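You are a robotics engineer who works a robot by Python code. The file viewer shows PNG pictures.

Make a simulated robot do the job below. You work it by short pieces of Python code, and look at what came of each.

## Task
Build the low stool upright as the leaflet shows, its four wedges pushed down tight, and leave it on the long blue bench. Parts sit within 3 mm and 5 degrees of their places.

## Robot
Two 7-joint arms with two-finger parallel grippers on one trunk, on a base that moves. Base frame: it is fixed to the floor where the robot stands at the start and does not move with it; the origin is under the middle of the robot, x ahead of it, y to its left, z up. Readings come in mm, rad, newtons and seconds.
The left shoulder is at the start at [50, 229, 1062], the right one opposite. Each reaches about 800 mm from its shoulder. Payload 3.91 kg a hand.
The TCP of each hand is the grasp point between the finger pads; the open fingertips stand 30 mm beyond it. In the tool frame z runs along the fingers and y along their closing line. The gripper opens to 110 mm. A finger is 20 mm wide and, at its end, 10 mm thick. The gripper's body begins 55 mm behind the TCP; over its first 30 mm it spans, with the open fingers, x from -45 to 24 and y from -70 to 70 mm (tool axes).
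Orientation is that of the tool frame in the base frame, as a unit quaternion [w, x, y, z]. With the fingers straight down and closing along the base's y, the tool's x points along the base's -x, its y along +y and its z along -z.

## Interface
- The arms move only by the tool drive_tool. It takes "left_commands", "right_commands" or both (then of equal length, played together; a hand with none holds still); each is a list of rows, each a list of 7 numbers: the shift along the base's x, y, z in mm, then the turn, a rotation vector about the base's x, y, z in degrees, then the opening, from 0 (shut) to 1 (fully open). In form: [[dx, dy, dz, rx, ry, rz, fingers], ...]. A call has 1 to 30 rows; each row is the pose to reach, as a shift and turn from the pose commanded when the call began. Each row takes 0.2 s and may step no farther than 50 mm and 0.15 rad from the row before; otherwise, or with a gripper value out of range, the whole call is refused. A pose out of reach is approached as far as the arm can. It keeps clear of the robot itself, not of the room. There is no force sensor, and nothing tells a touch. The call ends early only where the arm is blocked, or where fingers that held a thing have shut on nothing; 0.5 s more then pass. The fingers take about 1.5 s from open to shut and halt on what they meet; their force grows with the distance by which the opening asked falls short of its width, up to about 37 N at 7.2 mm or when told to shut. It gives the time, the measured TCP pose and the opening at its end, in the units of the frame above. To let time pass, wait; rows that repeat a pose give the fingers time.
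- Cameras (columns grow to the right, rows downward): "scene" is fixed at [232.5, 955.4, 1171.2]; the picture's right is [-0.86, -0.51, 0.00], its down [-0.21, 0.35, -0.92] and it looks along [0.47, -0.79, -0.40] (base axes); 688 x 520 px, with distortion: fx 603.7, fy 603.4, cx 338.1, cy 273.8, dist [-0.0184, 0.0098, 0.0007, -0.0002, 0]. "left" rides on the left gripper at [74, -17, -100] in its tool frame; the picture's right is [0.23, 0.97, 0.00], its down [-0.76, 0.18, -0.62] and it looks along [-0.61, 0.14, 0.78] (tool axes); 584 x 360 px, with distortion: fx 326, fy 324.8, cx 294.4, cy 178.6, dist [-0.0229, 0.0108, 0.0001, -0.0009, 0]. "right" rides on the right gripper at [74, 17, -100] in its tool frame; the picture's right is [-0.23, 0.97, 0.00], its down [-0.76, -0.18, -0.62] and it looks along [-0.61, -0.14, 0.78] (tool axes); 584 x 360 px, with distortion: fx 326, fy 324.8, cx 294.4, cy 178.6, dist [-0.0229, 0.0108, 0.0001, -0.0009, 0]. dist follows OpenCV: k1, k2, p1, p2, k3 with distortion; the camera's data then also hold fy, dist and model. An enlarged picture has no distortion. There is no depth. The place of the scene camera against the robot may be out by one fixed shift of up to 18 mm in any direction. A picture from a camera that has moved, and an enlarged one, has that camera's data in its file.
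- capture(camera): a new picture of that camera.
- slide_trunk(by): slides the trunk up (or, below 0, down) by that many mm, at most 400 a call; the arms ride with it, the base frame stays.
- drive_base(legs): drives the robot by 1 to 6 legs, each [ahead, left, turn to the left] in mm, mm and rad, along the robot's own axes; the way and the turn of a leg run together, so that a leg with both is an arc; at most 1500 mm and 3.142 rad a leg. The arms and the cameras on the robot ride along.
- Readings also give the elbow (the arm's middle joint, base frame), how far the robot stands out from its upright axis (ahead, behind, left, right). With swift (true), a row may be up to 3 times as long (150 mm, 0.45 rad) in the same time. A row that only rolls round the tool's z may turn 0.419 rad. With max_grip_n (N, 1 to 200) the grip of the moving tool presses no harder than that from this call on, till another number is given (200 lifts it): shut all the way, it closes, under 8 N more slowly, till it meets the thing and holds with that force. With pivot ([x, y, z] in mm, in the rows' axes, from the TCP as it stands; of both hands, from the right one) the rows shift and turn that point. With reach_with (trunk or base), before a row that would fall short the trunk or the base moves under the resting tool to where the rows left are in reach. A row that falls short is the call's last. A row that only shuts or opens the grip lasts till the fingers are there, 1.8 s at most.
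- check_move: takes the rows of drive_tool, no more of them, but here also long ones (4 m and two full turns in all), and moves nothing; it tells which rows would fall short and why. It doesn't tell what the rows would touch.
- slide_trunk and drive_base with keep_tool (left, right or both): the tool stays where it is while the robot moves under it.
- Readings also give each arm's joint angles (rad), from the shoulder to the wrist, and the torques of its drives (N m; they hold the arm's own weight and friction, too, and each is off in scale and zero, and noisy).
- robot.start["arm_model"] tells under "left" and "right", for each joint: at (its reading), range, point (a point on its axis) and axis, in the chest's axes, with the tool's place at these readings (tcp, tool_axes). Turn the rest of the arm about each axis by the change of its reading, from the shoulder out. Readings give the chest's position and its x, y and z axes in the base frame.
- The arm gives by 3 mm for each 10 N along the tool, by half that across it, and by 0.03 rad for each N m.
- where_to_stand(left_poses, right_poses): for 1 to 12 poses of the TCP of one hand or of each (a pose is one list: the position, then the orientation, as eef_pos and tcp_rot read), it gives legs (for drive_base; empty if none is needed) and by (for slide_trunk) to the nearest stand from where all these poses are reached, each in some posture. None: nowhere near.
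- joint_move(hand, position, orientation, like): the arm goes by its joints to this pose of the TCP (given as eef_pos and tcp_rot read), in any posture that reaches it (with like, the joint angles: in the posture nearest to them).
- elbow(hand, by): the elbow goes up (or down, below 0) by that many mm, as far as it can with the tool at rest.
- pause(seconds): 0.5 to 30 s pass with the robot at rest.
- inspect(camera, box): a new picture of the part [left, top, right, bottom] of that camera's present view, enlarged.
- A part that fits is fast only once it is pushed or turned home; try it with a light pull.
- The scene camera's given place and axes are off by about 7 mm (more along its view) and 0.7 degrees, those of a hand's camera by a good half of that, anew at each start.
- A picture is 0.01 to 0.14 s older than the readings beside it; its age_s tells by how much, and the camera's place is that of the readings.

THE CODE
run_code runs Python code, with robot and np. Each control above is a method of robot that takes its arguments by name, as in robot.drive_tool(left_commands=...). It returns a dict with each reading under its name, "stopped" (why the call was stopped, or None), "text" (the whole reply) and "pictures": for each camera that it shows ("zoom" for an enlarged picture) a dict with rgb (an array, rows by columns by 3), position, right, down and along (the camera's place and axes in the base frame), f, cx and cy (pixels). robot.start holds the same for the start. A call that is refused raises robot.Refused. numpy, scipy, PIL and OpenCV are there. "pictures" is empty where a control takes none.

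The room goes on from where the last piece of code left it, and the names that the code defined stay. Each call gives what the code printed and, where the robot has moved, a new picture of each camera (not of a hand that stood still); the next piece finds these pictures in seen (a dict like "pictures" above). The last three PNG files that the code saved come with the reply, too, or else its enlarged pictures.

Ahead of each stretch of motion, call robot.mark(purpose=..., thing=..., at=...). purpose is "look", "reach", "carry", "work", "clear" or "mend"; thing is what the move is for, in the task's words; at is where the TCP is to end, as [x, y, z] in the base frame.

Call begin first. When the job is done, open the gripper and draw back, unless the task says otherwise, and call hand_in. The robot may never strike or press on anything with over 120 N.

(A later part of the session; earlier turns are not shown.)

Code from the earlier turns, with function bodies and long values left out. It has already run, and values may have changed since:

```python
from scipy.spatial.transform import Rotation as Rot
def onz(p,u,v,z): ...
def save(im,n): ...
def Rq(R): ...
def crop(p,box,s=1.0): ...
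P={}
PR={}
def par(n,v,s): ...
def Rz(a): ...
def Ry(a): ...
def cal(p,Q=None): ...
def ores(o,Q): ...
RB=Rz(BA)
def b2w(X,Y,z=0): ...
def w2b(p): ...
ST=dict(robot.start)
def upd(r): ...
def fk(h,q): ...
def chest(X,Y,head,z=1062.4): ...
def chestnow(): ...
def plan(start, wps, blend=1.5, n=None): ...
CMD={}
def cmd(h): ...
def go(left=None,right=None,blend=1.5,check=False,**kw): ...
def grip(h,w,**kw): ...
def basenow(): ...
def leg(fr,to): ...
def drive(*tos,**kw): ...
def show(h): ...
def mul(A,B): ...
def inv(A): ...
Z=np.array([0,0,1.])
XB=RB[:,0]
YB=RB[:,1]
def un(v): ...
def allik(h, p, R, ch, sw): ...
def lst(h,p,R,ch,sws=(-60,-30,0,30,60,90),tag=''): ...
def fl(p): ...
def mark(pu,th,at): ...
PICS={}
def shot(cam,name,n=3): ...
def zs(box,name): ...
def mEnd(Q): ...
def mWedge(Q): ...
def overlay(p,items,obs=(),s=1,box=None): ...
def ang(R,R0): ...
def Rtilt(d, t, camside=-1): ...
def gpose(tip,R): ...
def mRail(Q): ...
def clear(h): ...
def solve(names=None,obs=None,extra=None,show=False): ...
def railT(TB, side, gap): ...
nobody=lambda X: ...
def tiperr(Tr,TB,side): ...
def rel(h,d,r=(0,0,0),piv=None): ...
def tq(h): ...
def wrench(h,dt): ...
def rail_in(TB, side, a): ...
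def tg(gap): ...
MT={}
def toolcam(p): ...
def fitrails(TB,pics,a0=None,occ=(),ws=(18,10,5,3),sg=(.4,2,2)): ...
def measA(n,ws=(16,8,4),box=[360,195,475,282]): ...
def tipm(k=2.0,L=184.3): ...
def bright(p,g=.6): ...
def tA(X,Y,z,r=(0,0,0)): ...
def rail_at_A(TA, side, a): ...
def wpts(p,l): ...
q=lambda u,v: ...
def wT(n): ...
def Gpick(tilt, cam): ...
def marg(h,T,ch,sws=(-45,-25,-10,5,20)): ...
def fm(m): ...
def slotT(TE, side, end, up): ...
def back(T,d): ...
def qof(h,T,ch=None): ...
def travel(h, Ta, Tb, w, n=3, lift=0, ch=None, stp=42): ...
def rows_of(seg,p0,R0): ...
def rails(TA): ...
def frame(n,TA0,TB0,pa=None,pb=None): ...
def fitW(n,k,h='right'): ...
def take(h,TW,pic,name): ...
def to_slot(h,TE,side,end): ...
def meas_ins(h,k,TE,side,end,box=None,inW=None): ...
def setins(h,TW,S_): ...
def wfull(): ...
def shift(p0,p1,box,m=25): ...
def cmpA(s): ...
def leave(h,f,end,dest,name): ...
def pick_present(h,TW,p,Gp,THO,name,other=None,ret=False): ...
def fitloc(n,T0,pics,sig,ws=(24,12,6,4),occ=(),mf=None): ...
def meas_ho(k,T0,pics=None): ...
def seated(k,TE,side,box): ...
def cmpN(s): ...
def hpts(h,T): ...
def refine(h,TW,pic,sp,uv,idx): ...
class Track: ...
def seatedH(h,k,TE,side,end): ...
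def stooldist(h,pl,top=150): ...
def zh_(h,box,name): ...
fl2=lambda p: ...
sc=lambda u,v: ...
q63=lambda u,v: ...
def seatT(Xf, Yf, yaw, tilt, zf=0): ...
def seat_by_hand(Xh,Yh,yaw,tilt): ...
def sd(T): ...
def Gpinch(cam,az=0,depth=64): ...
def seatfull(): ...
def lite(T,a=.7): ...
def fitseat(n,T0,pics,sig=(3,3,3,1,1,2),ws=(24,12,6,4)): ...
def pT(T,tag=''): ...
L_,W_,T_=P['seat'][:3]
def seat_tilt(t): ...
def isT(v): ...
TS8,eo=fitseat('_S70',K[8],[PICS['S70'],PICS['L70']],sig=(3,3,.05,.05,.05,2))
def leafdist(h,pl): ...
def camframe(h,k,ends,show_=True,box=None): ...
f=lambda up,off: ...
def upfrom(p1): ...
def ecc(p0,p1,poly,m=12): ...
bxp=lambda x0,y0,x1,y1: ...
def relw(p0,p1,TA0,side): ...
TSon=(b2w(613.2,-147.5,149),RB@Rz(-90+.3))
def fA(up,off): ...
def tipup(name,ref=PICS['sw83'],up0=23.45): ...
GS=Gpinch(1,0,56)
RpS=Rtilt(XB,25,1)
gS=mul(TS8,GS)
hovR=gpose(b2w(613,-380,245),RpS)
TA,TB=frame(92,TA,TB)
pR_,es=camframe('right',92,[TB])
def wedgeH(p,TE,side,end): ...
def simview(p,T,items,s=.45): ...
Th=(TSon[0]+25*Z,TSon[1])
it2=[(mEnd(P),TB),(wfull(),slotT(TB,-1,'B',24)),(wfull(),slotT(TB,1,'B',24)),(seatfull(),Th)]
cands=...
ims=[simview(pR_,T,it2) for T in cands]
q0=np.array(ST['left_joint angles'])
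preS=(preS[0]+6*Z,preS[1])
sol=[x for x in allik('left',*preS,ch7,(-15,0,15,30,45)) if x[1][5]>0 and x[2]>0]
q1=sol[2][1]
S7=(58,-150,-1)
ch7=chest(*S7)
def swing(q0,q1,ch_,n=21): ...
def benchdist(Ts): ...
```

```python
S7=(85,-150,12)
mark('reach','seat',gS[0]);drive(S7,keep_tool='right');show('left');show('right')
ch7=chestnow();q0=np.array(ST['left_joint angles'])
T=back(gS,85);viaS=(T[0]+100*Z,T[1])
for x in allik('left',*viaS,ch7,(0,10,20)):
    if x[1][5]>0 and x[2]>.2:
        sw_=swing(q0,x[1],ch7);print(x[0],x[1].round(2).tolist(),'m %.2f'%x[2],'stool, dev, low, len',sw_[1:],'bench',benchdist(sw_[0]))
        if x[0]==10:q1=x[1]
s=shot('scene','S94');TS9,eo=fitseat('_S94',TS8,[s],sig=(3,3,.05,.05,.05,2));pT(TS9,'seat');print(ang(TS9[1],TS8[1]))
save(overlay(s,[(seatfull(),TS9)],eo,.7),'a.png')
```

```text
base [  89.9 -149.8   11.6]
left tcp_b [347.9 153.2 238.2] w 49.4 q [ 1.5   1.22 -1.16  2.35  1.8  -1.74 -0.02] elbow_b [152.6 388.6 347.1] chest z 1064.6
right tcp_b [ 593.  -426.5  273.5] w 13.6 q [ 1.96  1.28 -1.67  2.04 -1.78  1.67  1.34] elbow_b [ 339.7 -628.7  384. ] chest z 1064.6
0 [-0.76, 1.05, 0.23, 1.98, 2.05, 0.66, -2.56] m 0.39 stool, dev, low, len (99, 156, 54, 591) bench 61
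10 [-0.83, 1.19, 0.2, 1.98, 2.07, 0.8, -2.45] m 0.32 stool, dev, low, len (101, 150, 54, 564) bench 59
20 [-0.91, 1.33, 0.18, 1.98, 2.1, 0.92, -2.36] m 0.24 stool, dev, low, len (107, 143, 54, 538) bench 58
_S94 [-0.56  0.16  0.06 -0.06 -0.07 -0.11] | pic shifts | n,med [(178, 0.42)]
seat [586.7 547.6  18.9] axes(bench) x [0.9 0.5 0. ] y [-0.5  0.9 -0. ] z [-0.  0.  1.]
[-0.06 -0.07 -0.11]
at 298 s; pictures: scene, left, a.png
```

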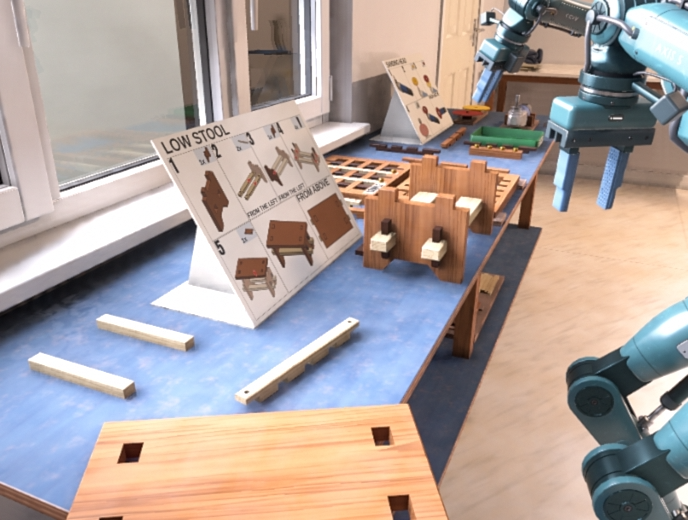

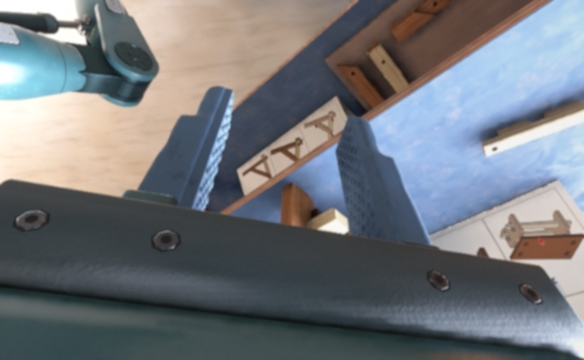

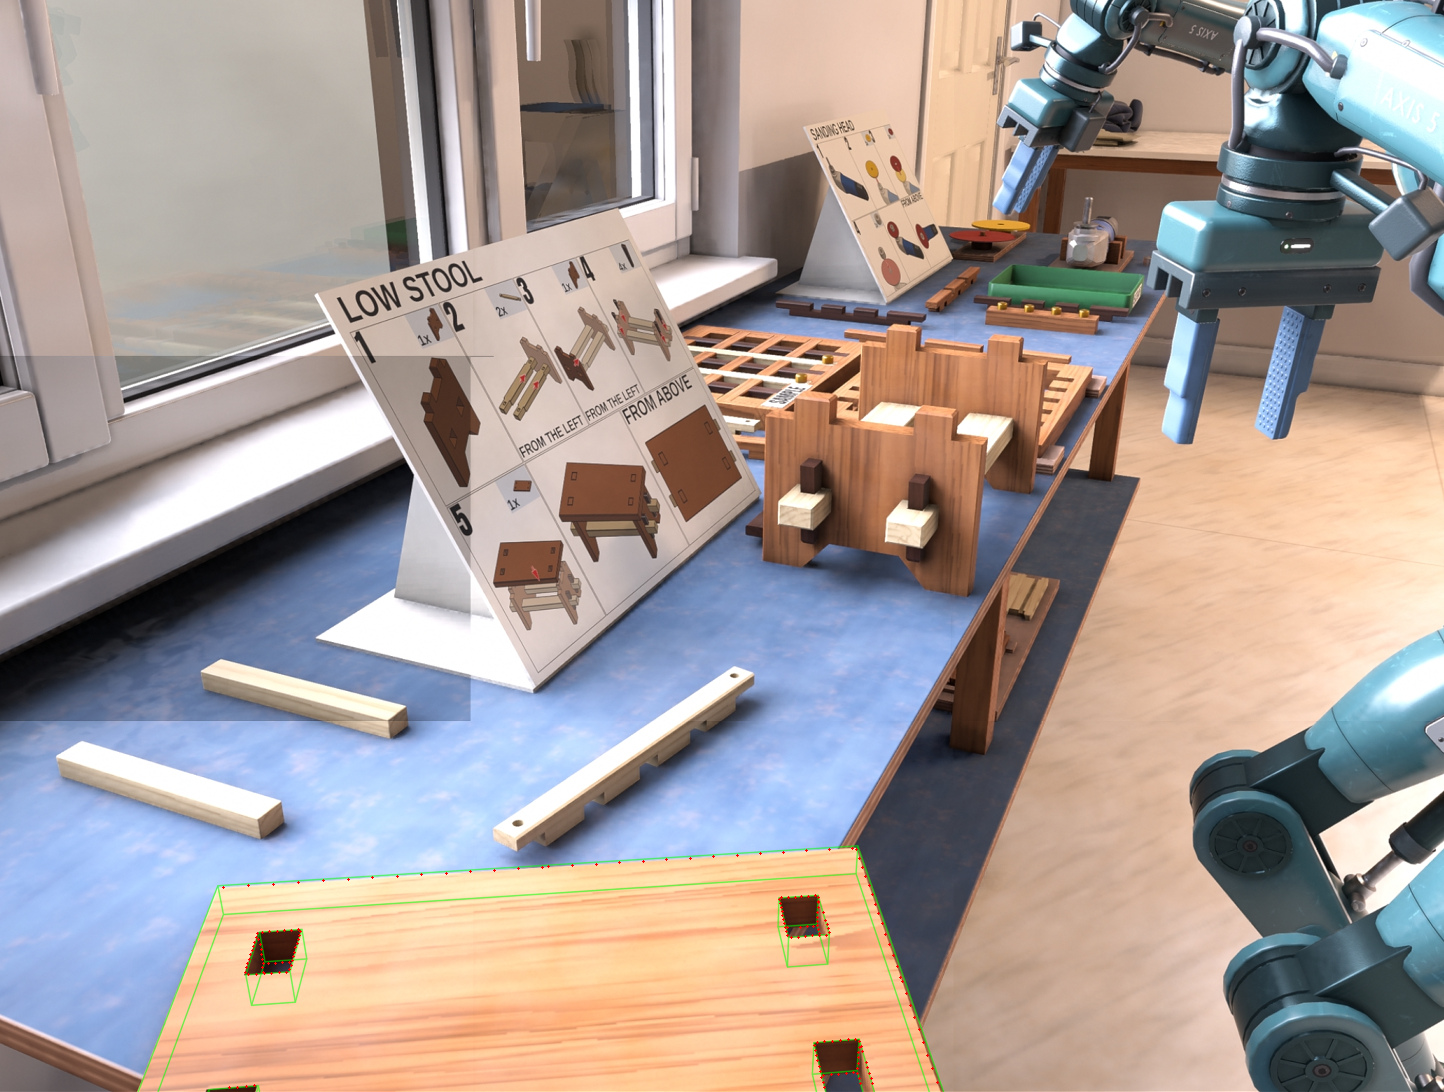

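```python
TS9=(np.r_[TS9[0][:2],P['zb'][0]+T_],RB@Rz(30.25));gS=mul(TS9,GS);T=back(gS,85);viaS=(T[0]+100*Z,T[1])
q1=[x for x in allik('left',*viaS,ch7,(3,)) if x[1][5]>0 and x[2]>.2][0][1]
r=upd(robot.joint_move(hand='left',position=fl(viaS[0]),orientation=Rq(viaS[1]),like=fl(q1)));CMD.pop('left',None);show('left');print(r['text'][:300])
pT(cmd('left'));print(ang(cmd('left')[1],viaS[1]))
hovR=gpose(b2w(588,-385,245),RpS)
wl=[(back(gS,85)[0]+25*Z,gS[1],46,28),(*back(gS,72),44,16)]
print(go(left=wl+[(*gS,40,14)],right=[(*hovR,14,20)],check=True))
```

```text
left tcp_b [388.9 432.2 109.4] w 49.4 q [-0.79  1.1   0.22  1.98  2.05  0.71 -2.52] elbow_b [-50.2 338.6 237.1] chest z 1064.1
time: 303.1
left_eef_pos: [339.5, 472.0, 828.8]
left_tcp_rot: [0.316, 0.318, 0.631, 0.633]
left_grip_width: 49.4
left_joint angles: [-0.787, 1.096, 0.222, 1.976, 2.051, 0.712, -2.519]
left_joint torques: [3.82, 8.22, 5.91, 2.8, -0.42, 0.76, -0.04]
left_elbow: [-86.8, 331.1, 956.5]
right_eef_pos: [63
 [388.9 432.2 109.4] axes(bench) x [-0.5  0.9  0. ] y [ 0. -0.  1.] z [0.9 0.5 0. ]
[0.22 0.05 0.22]
every row is in reach
at 303 s; pictures: scene, left
```

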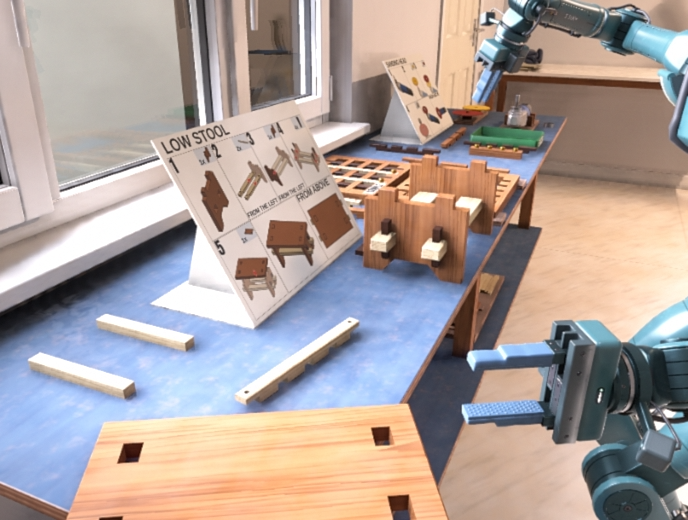

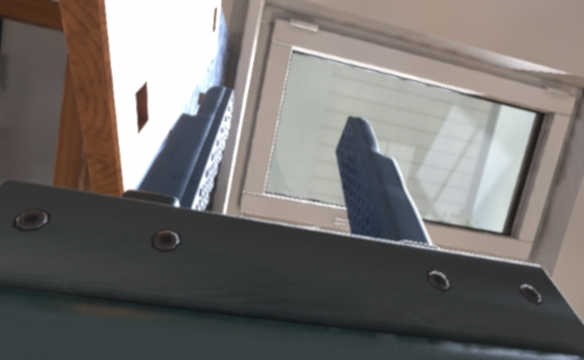

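```python
wl=[(back(gS,85)[0]+12*Z,gS[1],48,28),(*back(gS,68),46,16),(*gS,38,18)]
print([(w2b(back(T,-30)[0]).round().tolist(),round(float(mul(inv(TS9),back(T,-30))[0][0]+L_))) for T in plan((*cmd('left'),50),wl)])
go(left=wl,right=[(*hovR,14,20)]);show('left');show('right')
l=shot('left','L95');s=shot('scene','S95')
save(overlay(l,[(seatfull(),TS9)],s=.9),'a.png')
pR_,es=camframe('right',95,[TB]);Tn,e1=wedgeH(pR_,TB,-1,'B');Tf,e2=wedgeH(pR_,TB,1,'B')
save(np.hstack([overlay(bright(pR_),[(mEnd(P),TB),(mWedge(P),Tn),(mWedge(P),Tf)],es+e1+e2,1.3,[300,0,900,700]),crop(bright(pR_),[300,0,900,700],1.3)['rgb']]),'b.png')
```

```text
[([415.0, 447.0, 100.0], -30), ([415.0, 448.0, 74.0], -29), ([415.0, 448.0, 48.0], -29), ([418.0, 449.0, 24.0], -26), ([427.0, 455.0, 13.0], -15), ([441.0, 463.0, 9.0], 1), ([456.0, 471.0, 9.0], 18), ([471.0, 480.0, 9.0], 36), ([484.0, 488.0, 9.0], 51), ([489.0, 491.0, 9.0], 56)]
left tcp_b [463.5 476.9  10.4] w 38.4 q [-0.12  0.88 -0.24  1.4   1.61  0.53 -2.2 ] elbow_b [ 36.4 312.9 143.9] chest z 1064.1
   err [0.6 1.5 1. ] [-0.29 -0.3  -0.25]
right tcp_b [ 575.3 -386.5  273.3] w 13.6 q [ 1.94  1.31 -1.62  2.14 -1.71  1.55  1.03] elbow_b [ 331.6 -630.6  377.8] chest z 1064.1
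   err [ 0.  -1.5  1.1] [-0.18 -0.2  -0.18]
_pR95 [-0.88, 0.95, -0.81, 0.01, 0.12, -0.08] [(145, 0.24)]
_w [-0.45 -0.   -0.44 -0.02 -0.1  -0.  ] [(22, 0.66)]
head above rail 24.45
_w [-0.33 -0.    0.49  0.01  0.11 -0.  ] [(31, 0.38)]
head above rail 24.33
at 306 s; pictures: scene, right, left, a.png, b.png
```

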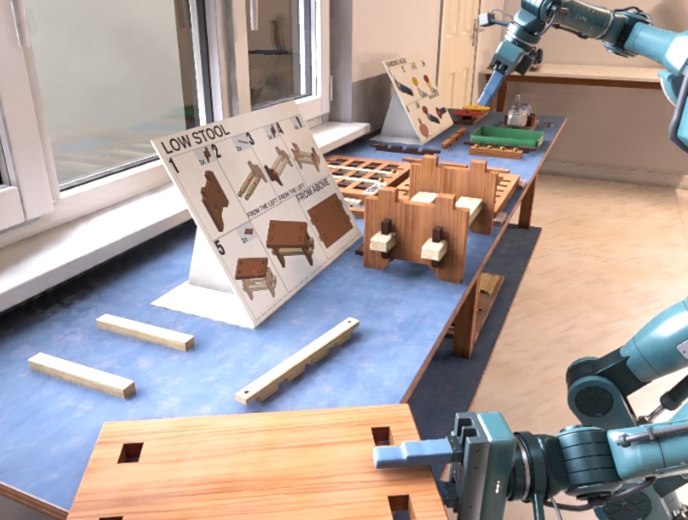

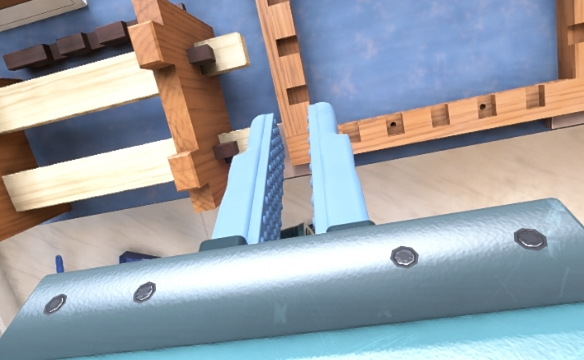

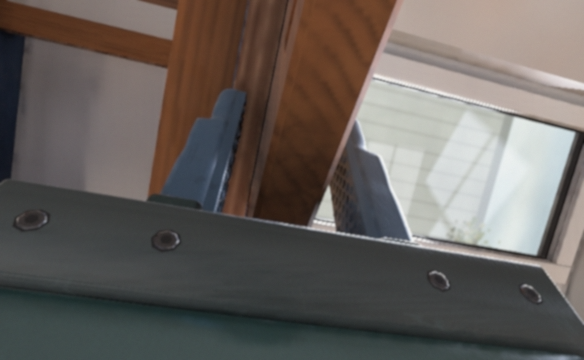

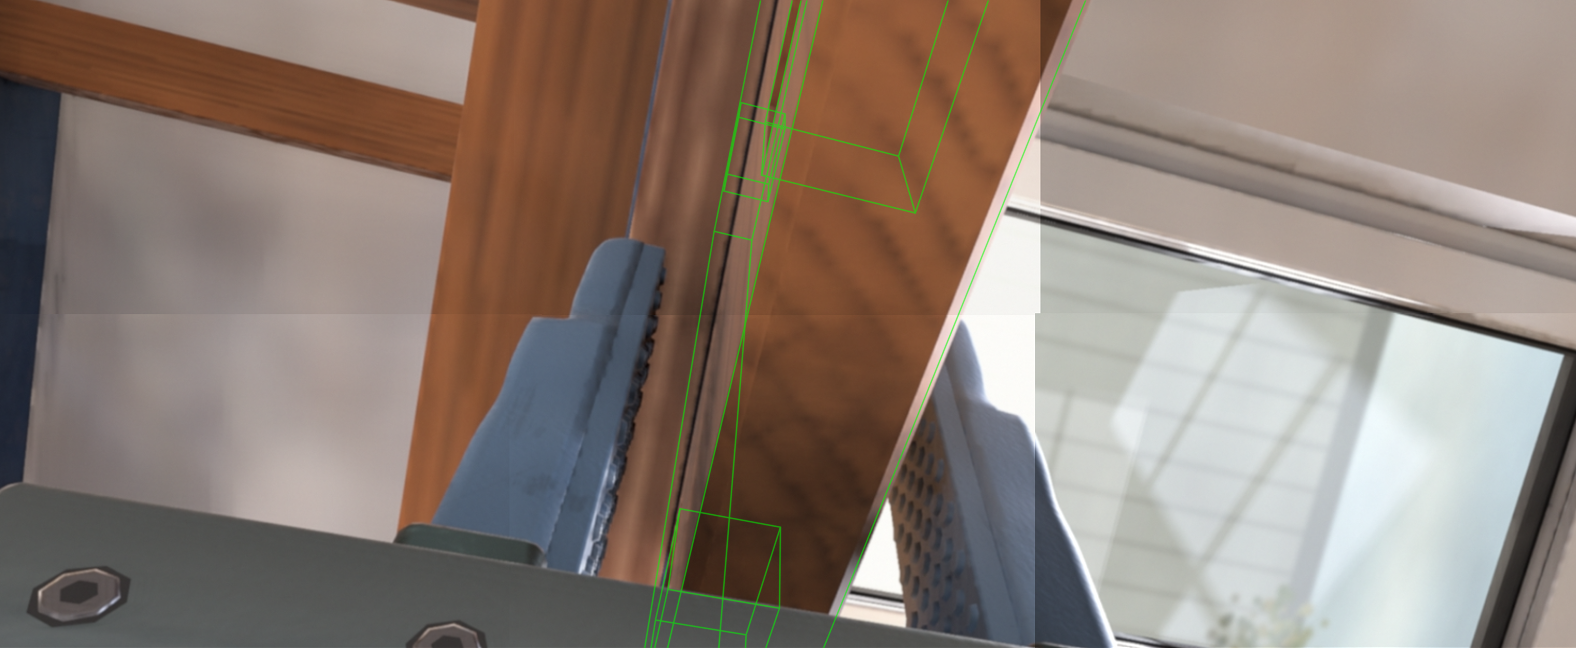

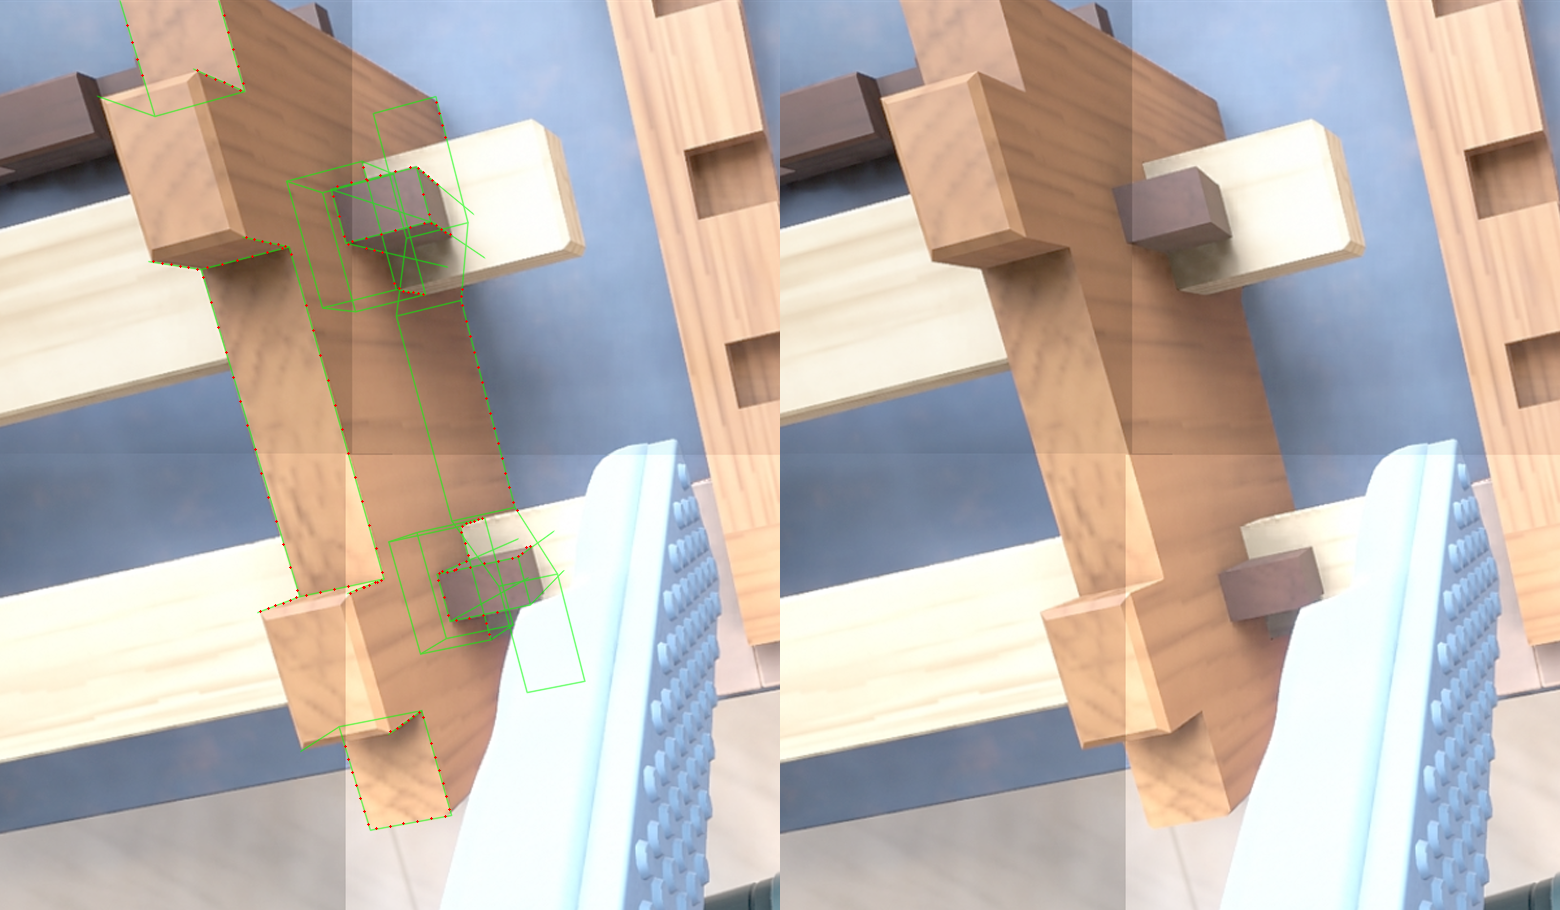

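```python
pT(toolcam(l),'tool by picture');tq0=np.array(ST['left_joint torques'])
grip('left',0,max_grip_n=200);assert 15.5<ST['left_grip_width']<20.5
def pit(T,a): # pitch the hand up about its TCP
    return T[0],Rot.from_rotvec(-np.radians(a)*T[1][:,0]).as_matrix()@T[1]
assert pit(gS,2)[1][2,2]>0
up1=pit((gS[0]+4*Z,gS[1]),2.5);up2=pit((gS[0]+45*Z,gS[1]),2.5)
mark('carry','seat',mul(TSon,GS)[0])
go(left=[(*up1,0,4),(*up2,0,14)]);show('left');print(np.array(ST['left_joint torques'])-tq0)
l=shot('left','L96');s=shot('scene','S96')
T0=(TS9[0]+44*Z,TS9[1]);TSl,eo=fitseat('_S96',T0,[s],sig=(1,1,4,1,2,1));pT(TSl,'seat');print(np.degrees(Rot.from_matrix(TS9[1].T@TSl[1]).as_rotvec()))
d=mul(inv(TSl),toolcam(l));print(d[0],np.degrees(Rot.from_matrix(d[1]@GS[1].T).as_rotvec()))
save(overlay(l,[(seatfull(),mul(toolcam(l),inv(GS)))],s=.7),'a.png');save(overlay(s,[(seatfull(),TSl)],eo,.7),'b.png')
```

```text
tool by picture [463.7 476.7   9.4] axes(bench) x [-0.5  0.9 -0. ] y [-0.  0.  1.] z [0.9 0.5 0. ]
left width 19.9
left tcp_b [465.  475.9  51.4] w 19.8 q [-0.18  0.93 -0.16  1.52  1.75  0.52 -2.34] elbow_b [ 25.1 326.8 157.4] chest z 1064.7
   err [ 2.1  0.5 -3. ] [-0.47  0.69 -0.14]
[ 5.2  4.   5.3  2.8 -1.2  2.2  0.1]
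_S96 [-0.23  0.7   2.44  0.59 -1.49 -0.13] | pic shifts | n,med [(229, 0.29)]
seat [586.4 548.3  65.2] axes(bench) x [0.9 0.5 0. ] y [-0.5  0.9 -0. ] z [-0. -0.  1.]
[-0.2 -1.6 -0.1]
[-142.8   -2.6  -11. ] [ 0.1 -0.1 -0.2]
at 309 s; pictures: scene, left, a.png, b.png
```

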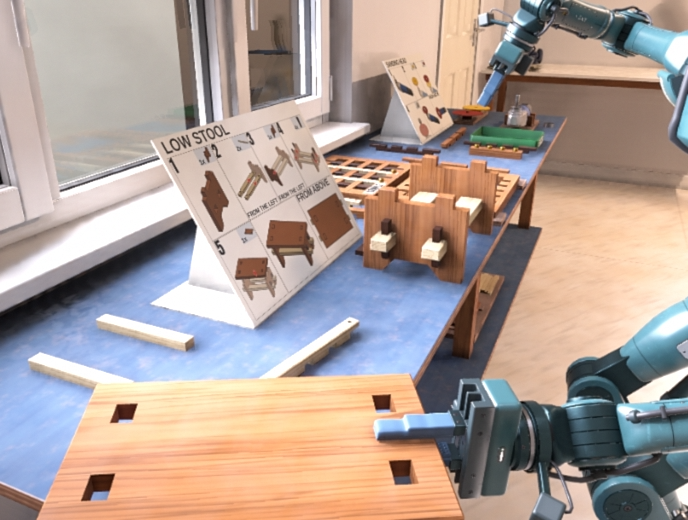

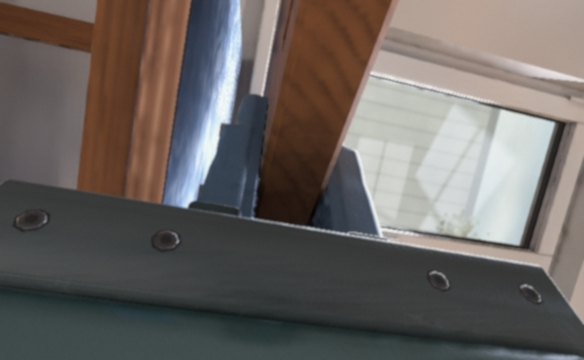

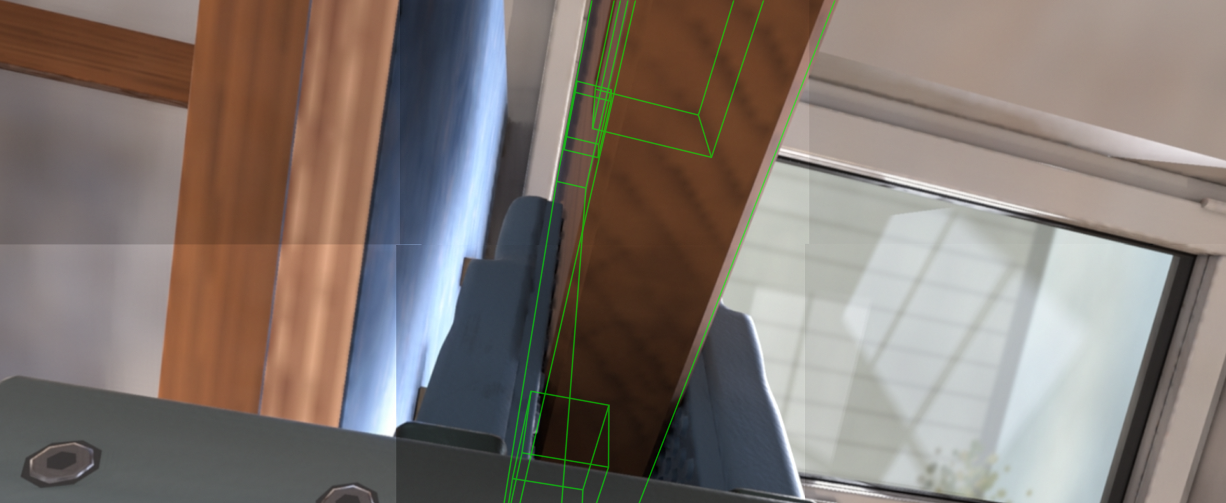

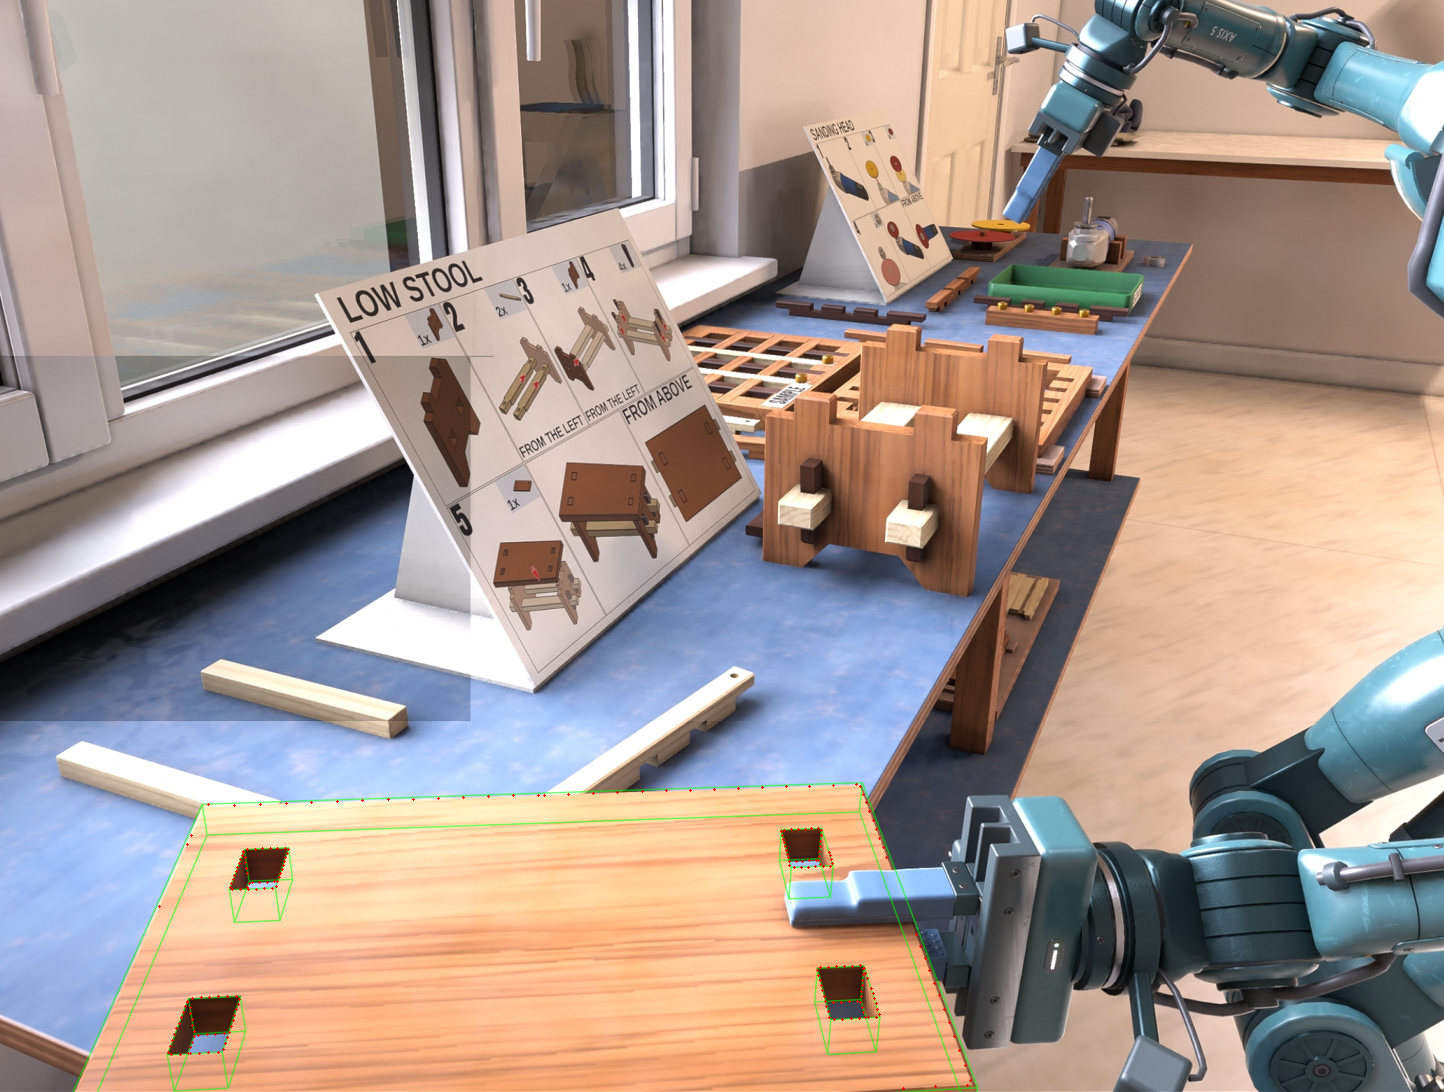

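```python
P['seat'][2]=19.8;T_=19.8;GS=Gpinch(1,0,56)
yawF=np.degrees(np.arctan2(*(w2b(TB[0])-w2b(TA[0]))[[1,0]]));cF=(TA[0]+19.8*TA[1][:,2]+TB[0])/2;print(yawF,w2b(cF),np.linalg.norm(TA[0]-TB[0]))
TSon=(np.r_[cF[:2],P['zb'][0]+130+T_],RB@Rz(yawF))
def hs(X,Y,z,yaw,a=1.): return pit((b2w(X,Y,z),RB@Rz(yaw)@GS[1]),a)
gh=pit(mul((TSon[0]+(19.3+12+2)*Z,TSon[1]),GS),.9);pT(gh)
wl=[(*hs(455,440,105,15,2),0,30),(*hs(450,375,165,-6,1.5),0,32),(*hs(465,275,205,-33),0,32),(*hs(530,135,210,-64),0,32),(*hs(598,25,200,-86),0,30),(gh[0]+12*Z,gh[1],0,18),(*gh,0,8)]
pl=plan((*cmd('left'),0),wl);print(len(pl))
SP=np.array([[x,y,z] for x in np.linspace(-L_,L_,15) for y in np.linspace(-W_,W_,9) for z in(0,-T_)])
o=[]
for T in pl:
    Ts=mul(T,inv(GS));Vw=SP@Ts[1].T+Ts[0];V=(Vw-[0,0,P['zb'][0]])@RB
    z=np.clip(((V[:,0]-760)*.6+V[:,2])/1.36,0,262);Q=np.c_[760+.6*z,np.clip(V[:,1],-150,254),z]
    o.append((round(np.linalg.norm(V-Q,axis=1).min()),round(np.linalg.norm(np.maximum(0,np.maximum(np.array([522,-290,0])-V,V-np.array([704,-7,149.5]))),axis=1).min()),round(np.linalg.norm(Vw[:,None]-hpts('right',cmd('right'))[None],axis=2).min())))
print(o)
for T in pl[::3]:
    print([(x[0],x[1].round(1).tolist()) for x in allik('left',*T,chestnow(),(-15,5)) if x[1][5]>0 and x[2]>0])
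print(go(left=wl,check=True))
```

```text
-89.65068189294469 [ 613.3 -147.6   -0. ] 259.23722034574433
 [612.5  -4.3 173.2] axes(bench) x [ 1.  0. -0.] y [-0.  0.  1.] z [ 0. -1.  0.]
23
[(233, 374, 733), (205, 358, 710), (161, 342, 687), (106, 322, 662), (80, 291, 632), (92, 229, 586), (91, 162, 522), (77, 104, 458), (79, 61, 394), (81, 51, 341), (82, 52, 293), (87, 52, 249), (93, 52, 212), (102, 53, 178), (108, 51, 150), (117, 48, 128), (130, 45, 110), (136, 43, 99), (136, 38, 96), (132, 31, 87), (126, 23, 84), (122, 17, 87), (121, 14, 89)]
Traceback (most recent call last):
  File "code140", line 17, in <module>
    print([(x[0],x[1].round(1).tolist()) for x in allik('left',*T,chestnow(),(-15,5)) if x[1][5]>0 and x[2]>0])
                                                  ~~~~~^^^^^^^^^^^^^^^^^^^^^^^^^^^^^^
TypeError: allik() takes 5 positional arguments but 6 were given
at 309 s; pictures: none, as the robot has not moved
```

```python
wl=[(*hs(448,440,105,15,2),0,30),(*hs(438,372,165,-6,1.5),0,32),(*hs(452,272,200,-33),0,32),(*hs(522,135,205,-64),0,32),(*hs(598,25,198,-86),0,30),(gh[0]+12*Z,gh[1],0,18),(*gh,0,8)]
pl=plan((*cmd('left'),0),wl);print(len(pl))
for T in pl[::3]:
    print([(x[0],x[1].round(1).tolist()) for x in allik('left',*T[:2],chestnow(),(-15,5)) if x[1][5]>0 and x[2]>0])
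print(go(left=wl,check=True))
```

```text
23
[(np.int64(-15), [-0.2, 0.9, -0.1, 1.6, 1.7, 0.5, -2.3]), (np.int64(5), [-0.1, 1.1, -0.4, 1.6, 1.9, 0.7, -2.2])]
[(np.int64(-15), [-0.5, 0.9, 0.3, 1.8, 0.6, 0.2, -1.2]), (np.int64(5), [-0.6, 1.2, 0.2, 1.8, 1.3, 0.4, -1.7])]
[(np.int64(-15), [-0.6, 1.0, 0.4, 1.9, -0.3, 0.4, -0.2]), (np.int64(5), [-0.9, 1.3, 0.5, 1.9, 0.5, 0.4, -0.9])]
[(np.int64(-15), [-0.3, 1.1, 0.2, 1.9, -0.4, 0.6, -0.1]), (np.int64(5), [-0.4, 1.4, 0.1, 1.9, 0.2, 0.6, -0.5])]
[(np.int64(-15), [0.4, 1.1, -0.5, 1.8, -0.4, 0.8, -0.1]), (np.int64(5), [1.0, 1.3, -1.3, 1.8, 0.1, 0.7, -0.4])]
[(np.int64(-15), [0.9, 0.9, -1.0, 1.5, -0.3, 1.0, -0.1]), (np.int64(5), [1.3, 1.0, -1.6, 1.5, 0.1, 0.9, -0.4])]
[(np.int64(-15), [1.1, 0.6, -1.2, 1.1, -0.3, 1.2, -0.1]), (np.int64(5), [1.3, 0.6, -1.7, 1.1, 0.1, 1.2, -0.3])]
[(np.int64(-15), [1.1, 0.4, -1.3, 1.0, -0.3, 1.3, -0.2]), (np.int64(5), [1.3, 0.5, -1.7, 1.0, 0.0, 1.3, -0.3])]
every row is in reach
at 309 s; pictures: scene
```

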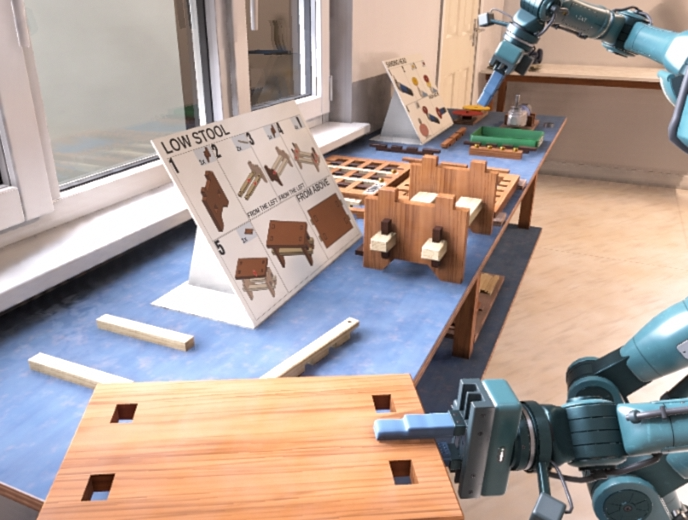

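```python
wl=[(*hs(448,440,90,15,9),0,22),(*hs(438,372,140,-6,10),0,26),(*hs(452,272,180,-33,7),0,32),(*hs(522,135,198,-64,4),0,32),(*hs(598,25,196,-86,1.8),0,28),(*pit((gh[0]+12*Z,gh[1]),.3),0,16),(*gh,0,8)]
pl=plan((*cmd('left'),0),wl);print(len(pl))
qs=np.array([[x[1] for x in allik('left',*T[:2],chestnow(),(-12,)) if x[1][5]>0 and x[2]>0][0] for T in pl]);print(qs[:,5].min(),abs(np.diff(qs,axis=0)).max(0).round(2).tolist())
o=[]
for T in pl:
    Ts=mul(T,inv(GS));Vw=SP@Ts[1].T+Ts[0];V=(Vw-[0,0,P['zb'][0]])@RB
    z=np.clip(((V[:,0]-760)*.6+V[:,2])/1.36,0,262);Q=np.c_[760+.6*z,np.clip(V[:,1],-150,254),z]
    o.append((round(np.linalg.norm(V-Q,axis=1).min()),round(np.linalg.norm(np.maximum(0,np.maximum(np.array([522,-290,0])-V,V-np.array([704,-7,149.5]))),axis=1).min()),round(np.linalg.norm(Vw[:,None]-hpts('right',cmd('right'))[None],axis=2).min())))
o=np.array(o);print(o.T.tolist())
t=go(left=wl,check=True);assert t.startswith('every') and o[:,0].min()>60 and o[:-6,1].min()>30 and o[:,2].min()>60 and qs[:,5].min()>.35,t
go(left=wl);show('left');show('right')
l=shot('left','L97');a=shot('right','R97');s=shot('scene','S97')
T0=mul(toolcam(l),inv(GS));it=[(seatfull(),T0),(mEnd(P),TA),(mEnd(P),TB)]
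save(overlay(l,it,s=.8),'a.png');save(overlay(a,it,s=1.4,box=[0,0,1000,720]),'b.png');save(overlay(s,it,s=2,box=[950,330,1700,900]),'c.png')
```

```text
24
0.45084812186310597 [0.25, 0.11, 0.24, 0.13, 0.29, 0.08, 0.27]
[[235, 213, 178, 134, 104, 106, 115, 107, 92, 96, 96, 97, 101, 107, 114, 117, 126, 134, 137, 136, 132, 126, 122, 121], [374, 361, 348, 332, 308, 267, 207, 144, 92, 61, 53, 48, 47, 47, 47, 44, 42, 40, 38, 35, 30, 23, 17, 14], [734, 716, 698, 678, 651, 616, 560, 493, 428, 368, 317, 272, 231, 195, 162, 139, 121, 107, 98, 96, 86, 83, 87, 89]]
left tcp_b [612.4  -3.7 172.9] w 19.8 q [ 1.03  0.41 -1.07  0.97 -0.51  1.32 -0.08] elbow_b [318.8 245.2 206.3] chest z 1065.6
   err [-0.   0.6 -0.3] [ 0.27  0.36 -0.12]
right tcp_b [ 575.5 -385.1  271.9] w 13.6 q [ 1.94  1.3  -1.62  2.14 -1.71  1.55  1.03] elbow_b [ 331.6 -630.6  377.8] chest z 1065.6
   err [ 0.2 -0.1 -0.3] [-0.18 -0.09 -0.18]
at 315 s; pictures: scene, left, a.png, b.png, c.png
```

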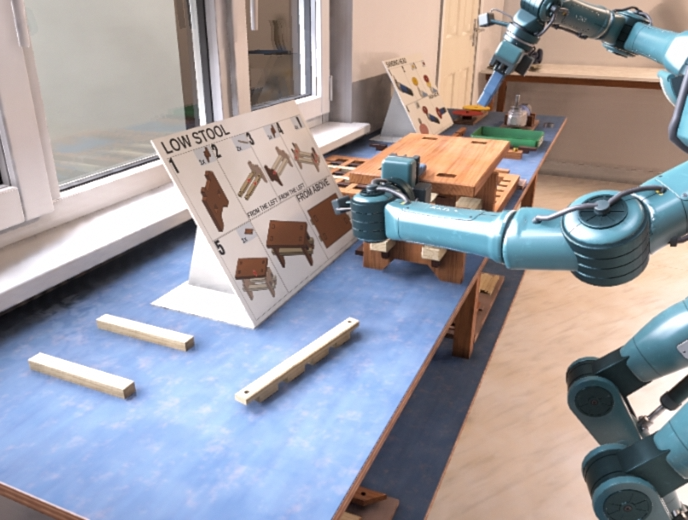

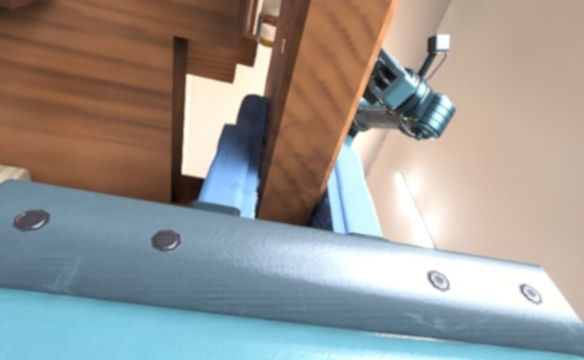

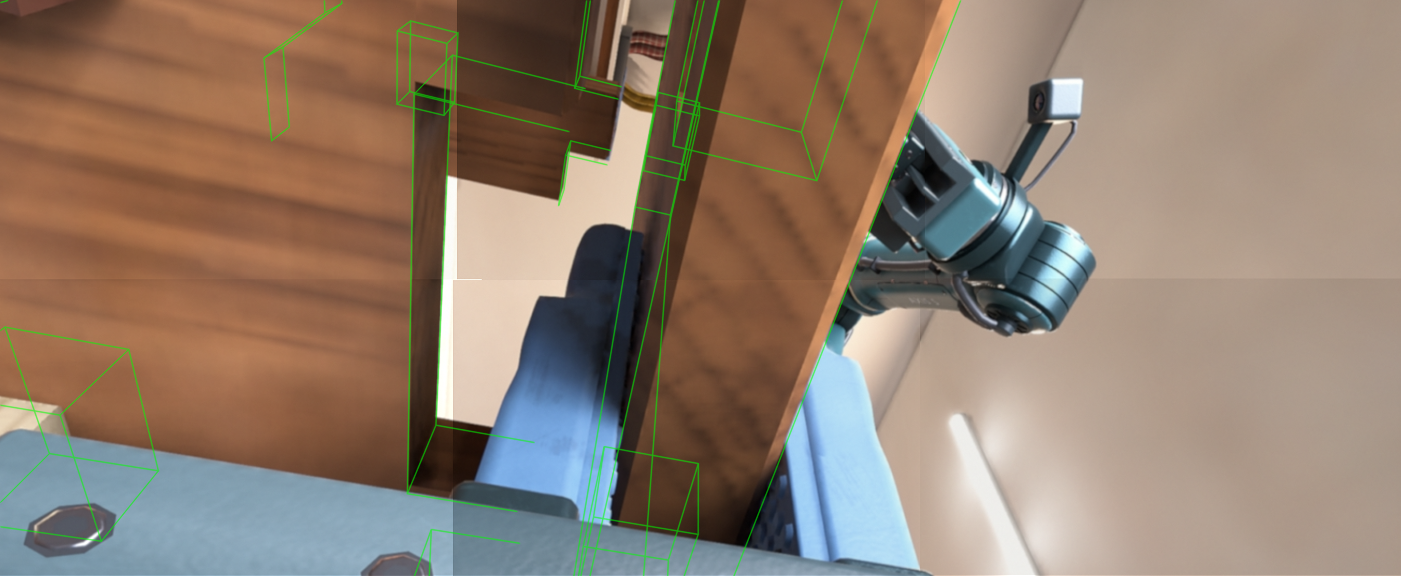

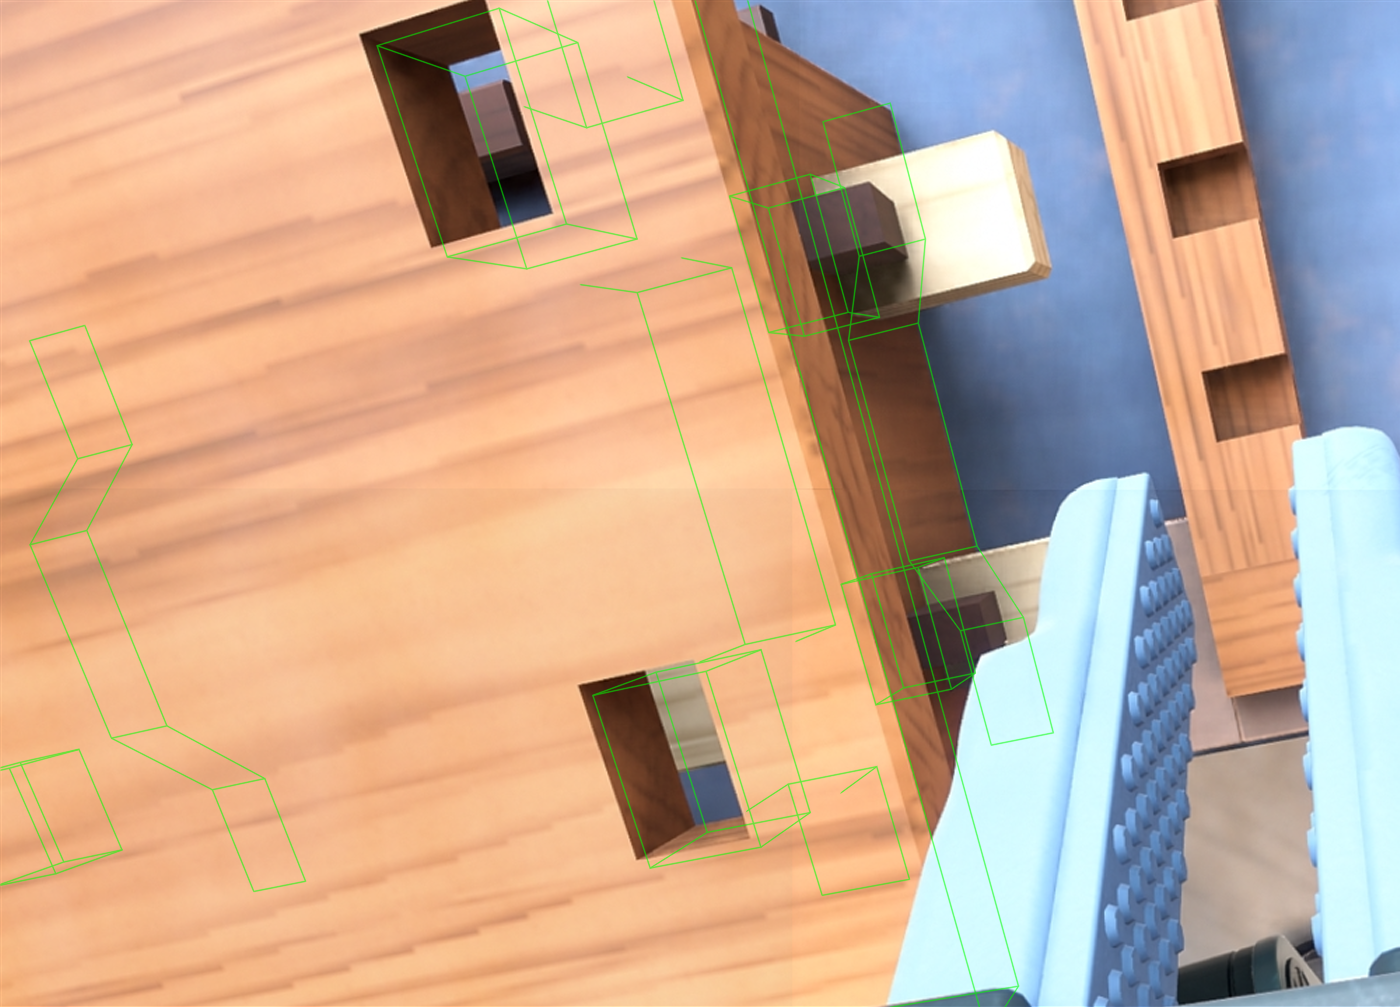

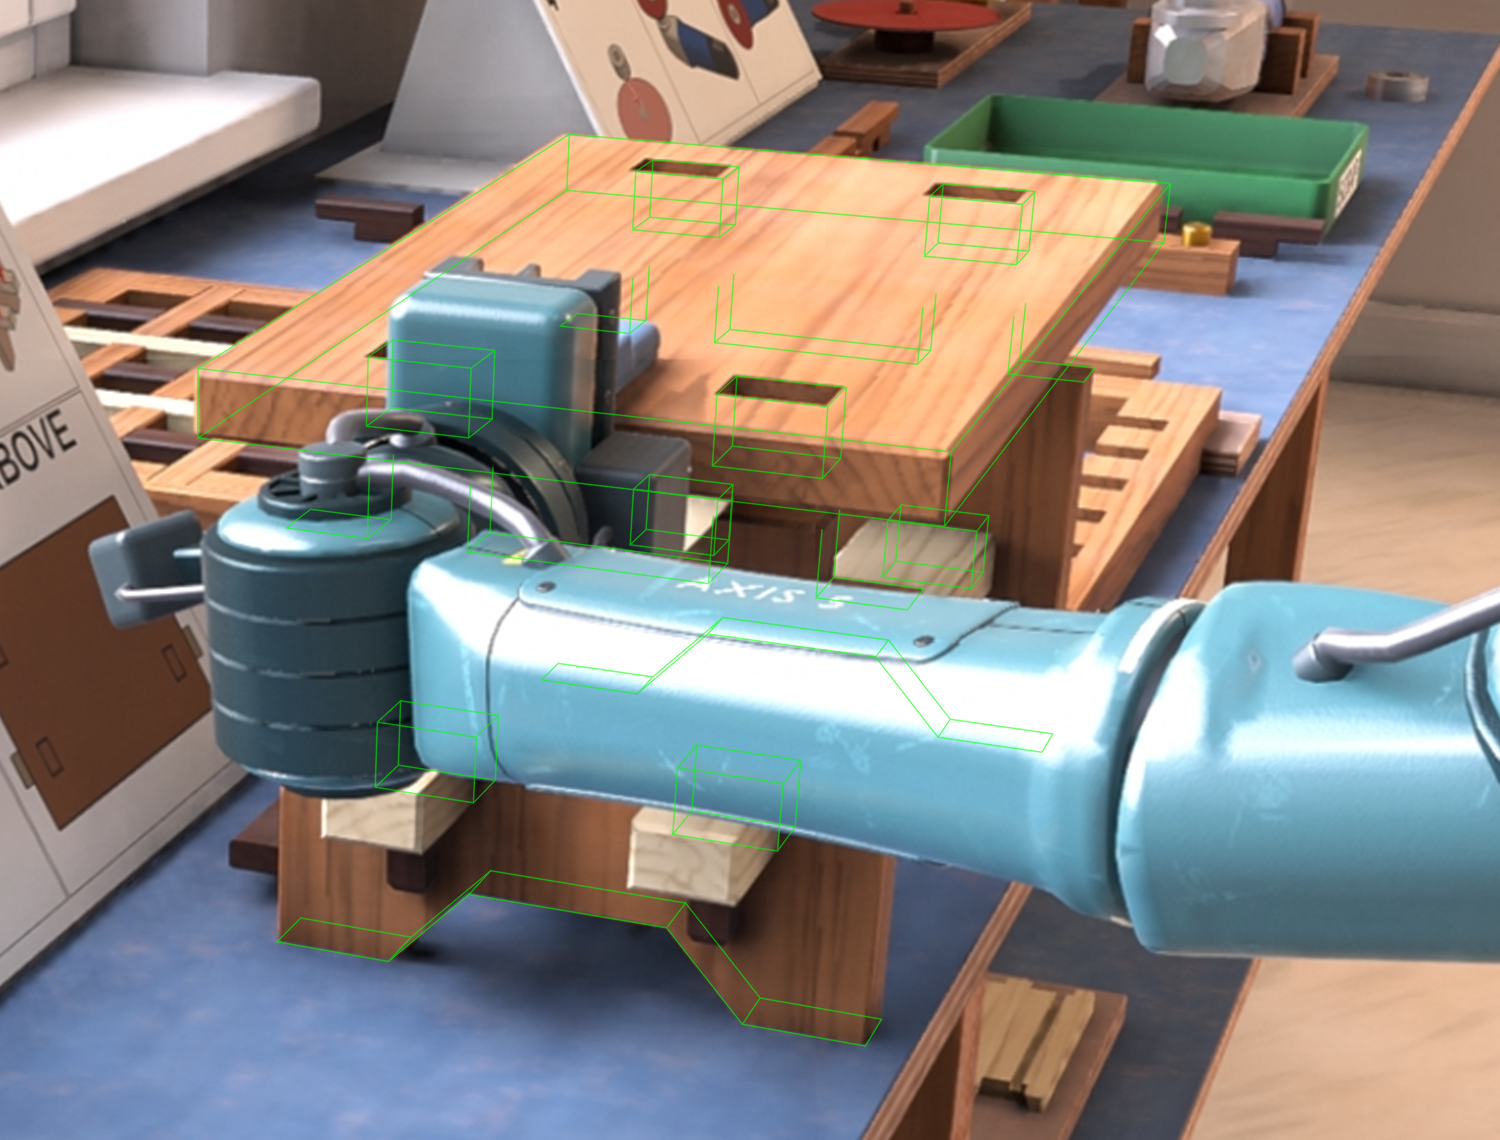

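```python
R95=PICS['R95']
def relocal(a,ref=R95):
    # pose of the (resting) right camera from fixed things that it also saw in the picture ref
    c=cal(ref);pts=[];uv=[]
    for (u,v,z) in((712,100,75),(742,195,73),(850,125,20),(885,285,20),(810,20,20),(880,490,20),(1180,375,20),(1450,320,20),(1600,290,20),(1700,220,20),(1680,380,10)):
        dx,dy,m=shift(ref,a,[u-18,max(v-18,13),u+18,max(v-18,13)+36],12)
        if m>.9: pts.append(onz(c,u,v,P['zb'][0]+z));uv.append([u+dx,v+dy]);
    for k in('position','right','down','along'):a[k]=ref[k]
    par(a['id'],P[ref['id']].copy(),[1,1,1,.1,.1,.1]);X=np.array(pts);o=({k:v for k,v in a.items() if k not in('rgb','st')},lambda Q:X,np.array(uv),.2,'')
    solve([a['id']],[o]);print('cam moved',(P[a['id']]-P[ref['id']]).round(2).tolist(),len(uv),abs(ores(o,P)).max().round(2));PR[a['id']]=(P[a['id']].copy(),np.array([.02]*3+[.004]*3))
def vs(T,Tr=None):
    Tr=Tr or TSon
    for nm,x in(('A',-129.8),('B',129.8)):
        print(nm,'holes near/far (dX,dY, bottom above shoulder)',*[np.array2string(RB.T@(mul(T,(np.array([x,y,-T_]),np.eye(3)))[0]-mul(Tr,(np.array([x,y,-T_]),np.eye(3)))[0]),precision=2) for y in(-50,50)])
    print('turn',ang(T[1],Tr[1]))
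def seatnow(k,T0,ws=(24,12,6,4)):
    a=shot('right','R%d'%k);relocal(a);s1=zs([345,130,460,217],'sl%d'%k);s2=zs([405,125,520,212],'sr%d'%k)
    T,eo=fitseat('_S%d'%k,T0,[a,s1,s2],sig=(3,3,3,1,1,1),ws=ws);vs(T)
    save(overlay(a,[(mSeat2(P),T)],eo[:1],1.3,[150,0,900,720]),'a.png');save(np.hstack([overlay(p_,[(mSeat2(P),T)],[e],1.25) for p_,e in zip((s1,s2),eo[1:])]),'b.png');return T
Tsn=seatnow(98,T0)
```

```text
cam moved [-0.08, -0.73, 0.26, -0.03, -0.06, 0.05] 11 0.83
_S98 [ 1.    1.37  0.38  0.02 -0.23  0.39] | pic shifts [-0.96  0.23 -0.55 -0.02  0.07 -0.02] | n,med [(145, 0.76), (131, 0.14), (237, 0.21)]
A holes near/far (dX,dY, bottom above shoulder) [ 1.44  0.57 33.4 ] [ 1.44  1.21 33.35]
B holes near/far (dX,dY, bottom above shoulder) [ 3.1   0.61 36.29] [ 3.09  1.24 36.23]
turn [-0.64  0.03  0.37]
at 315 s; pictures: a.png, b.png
```

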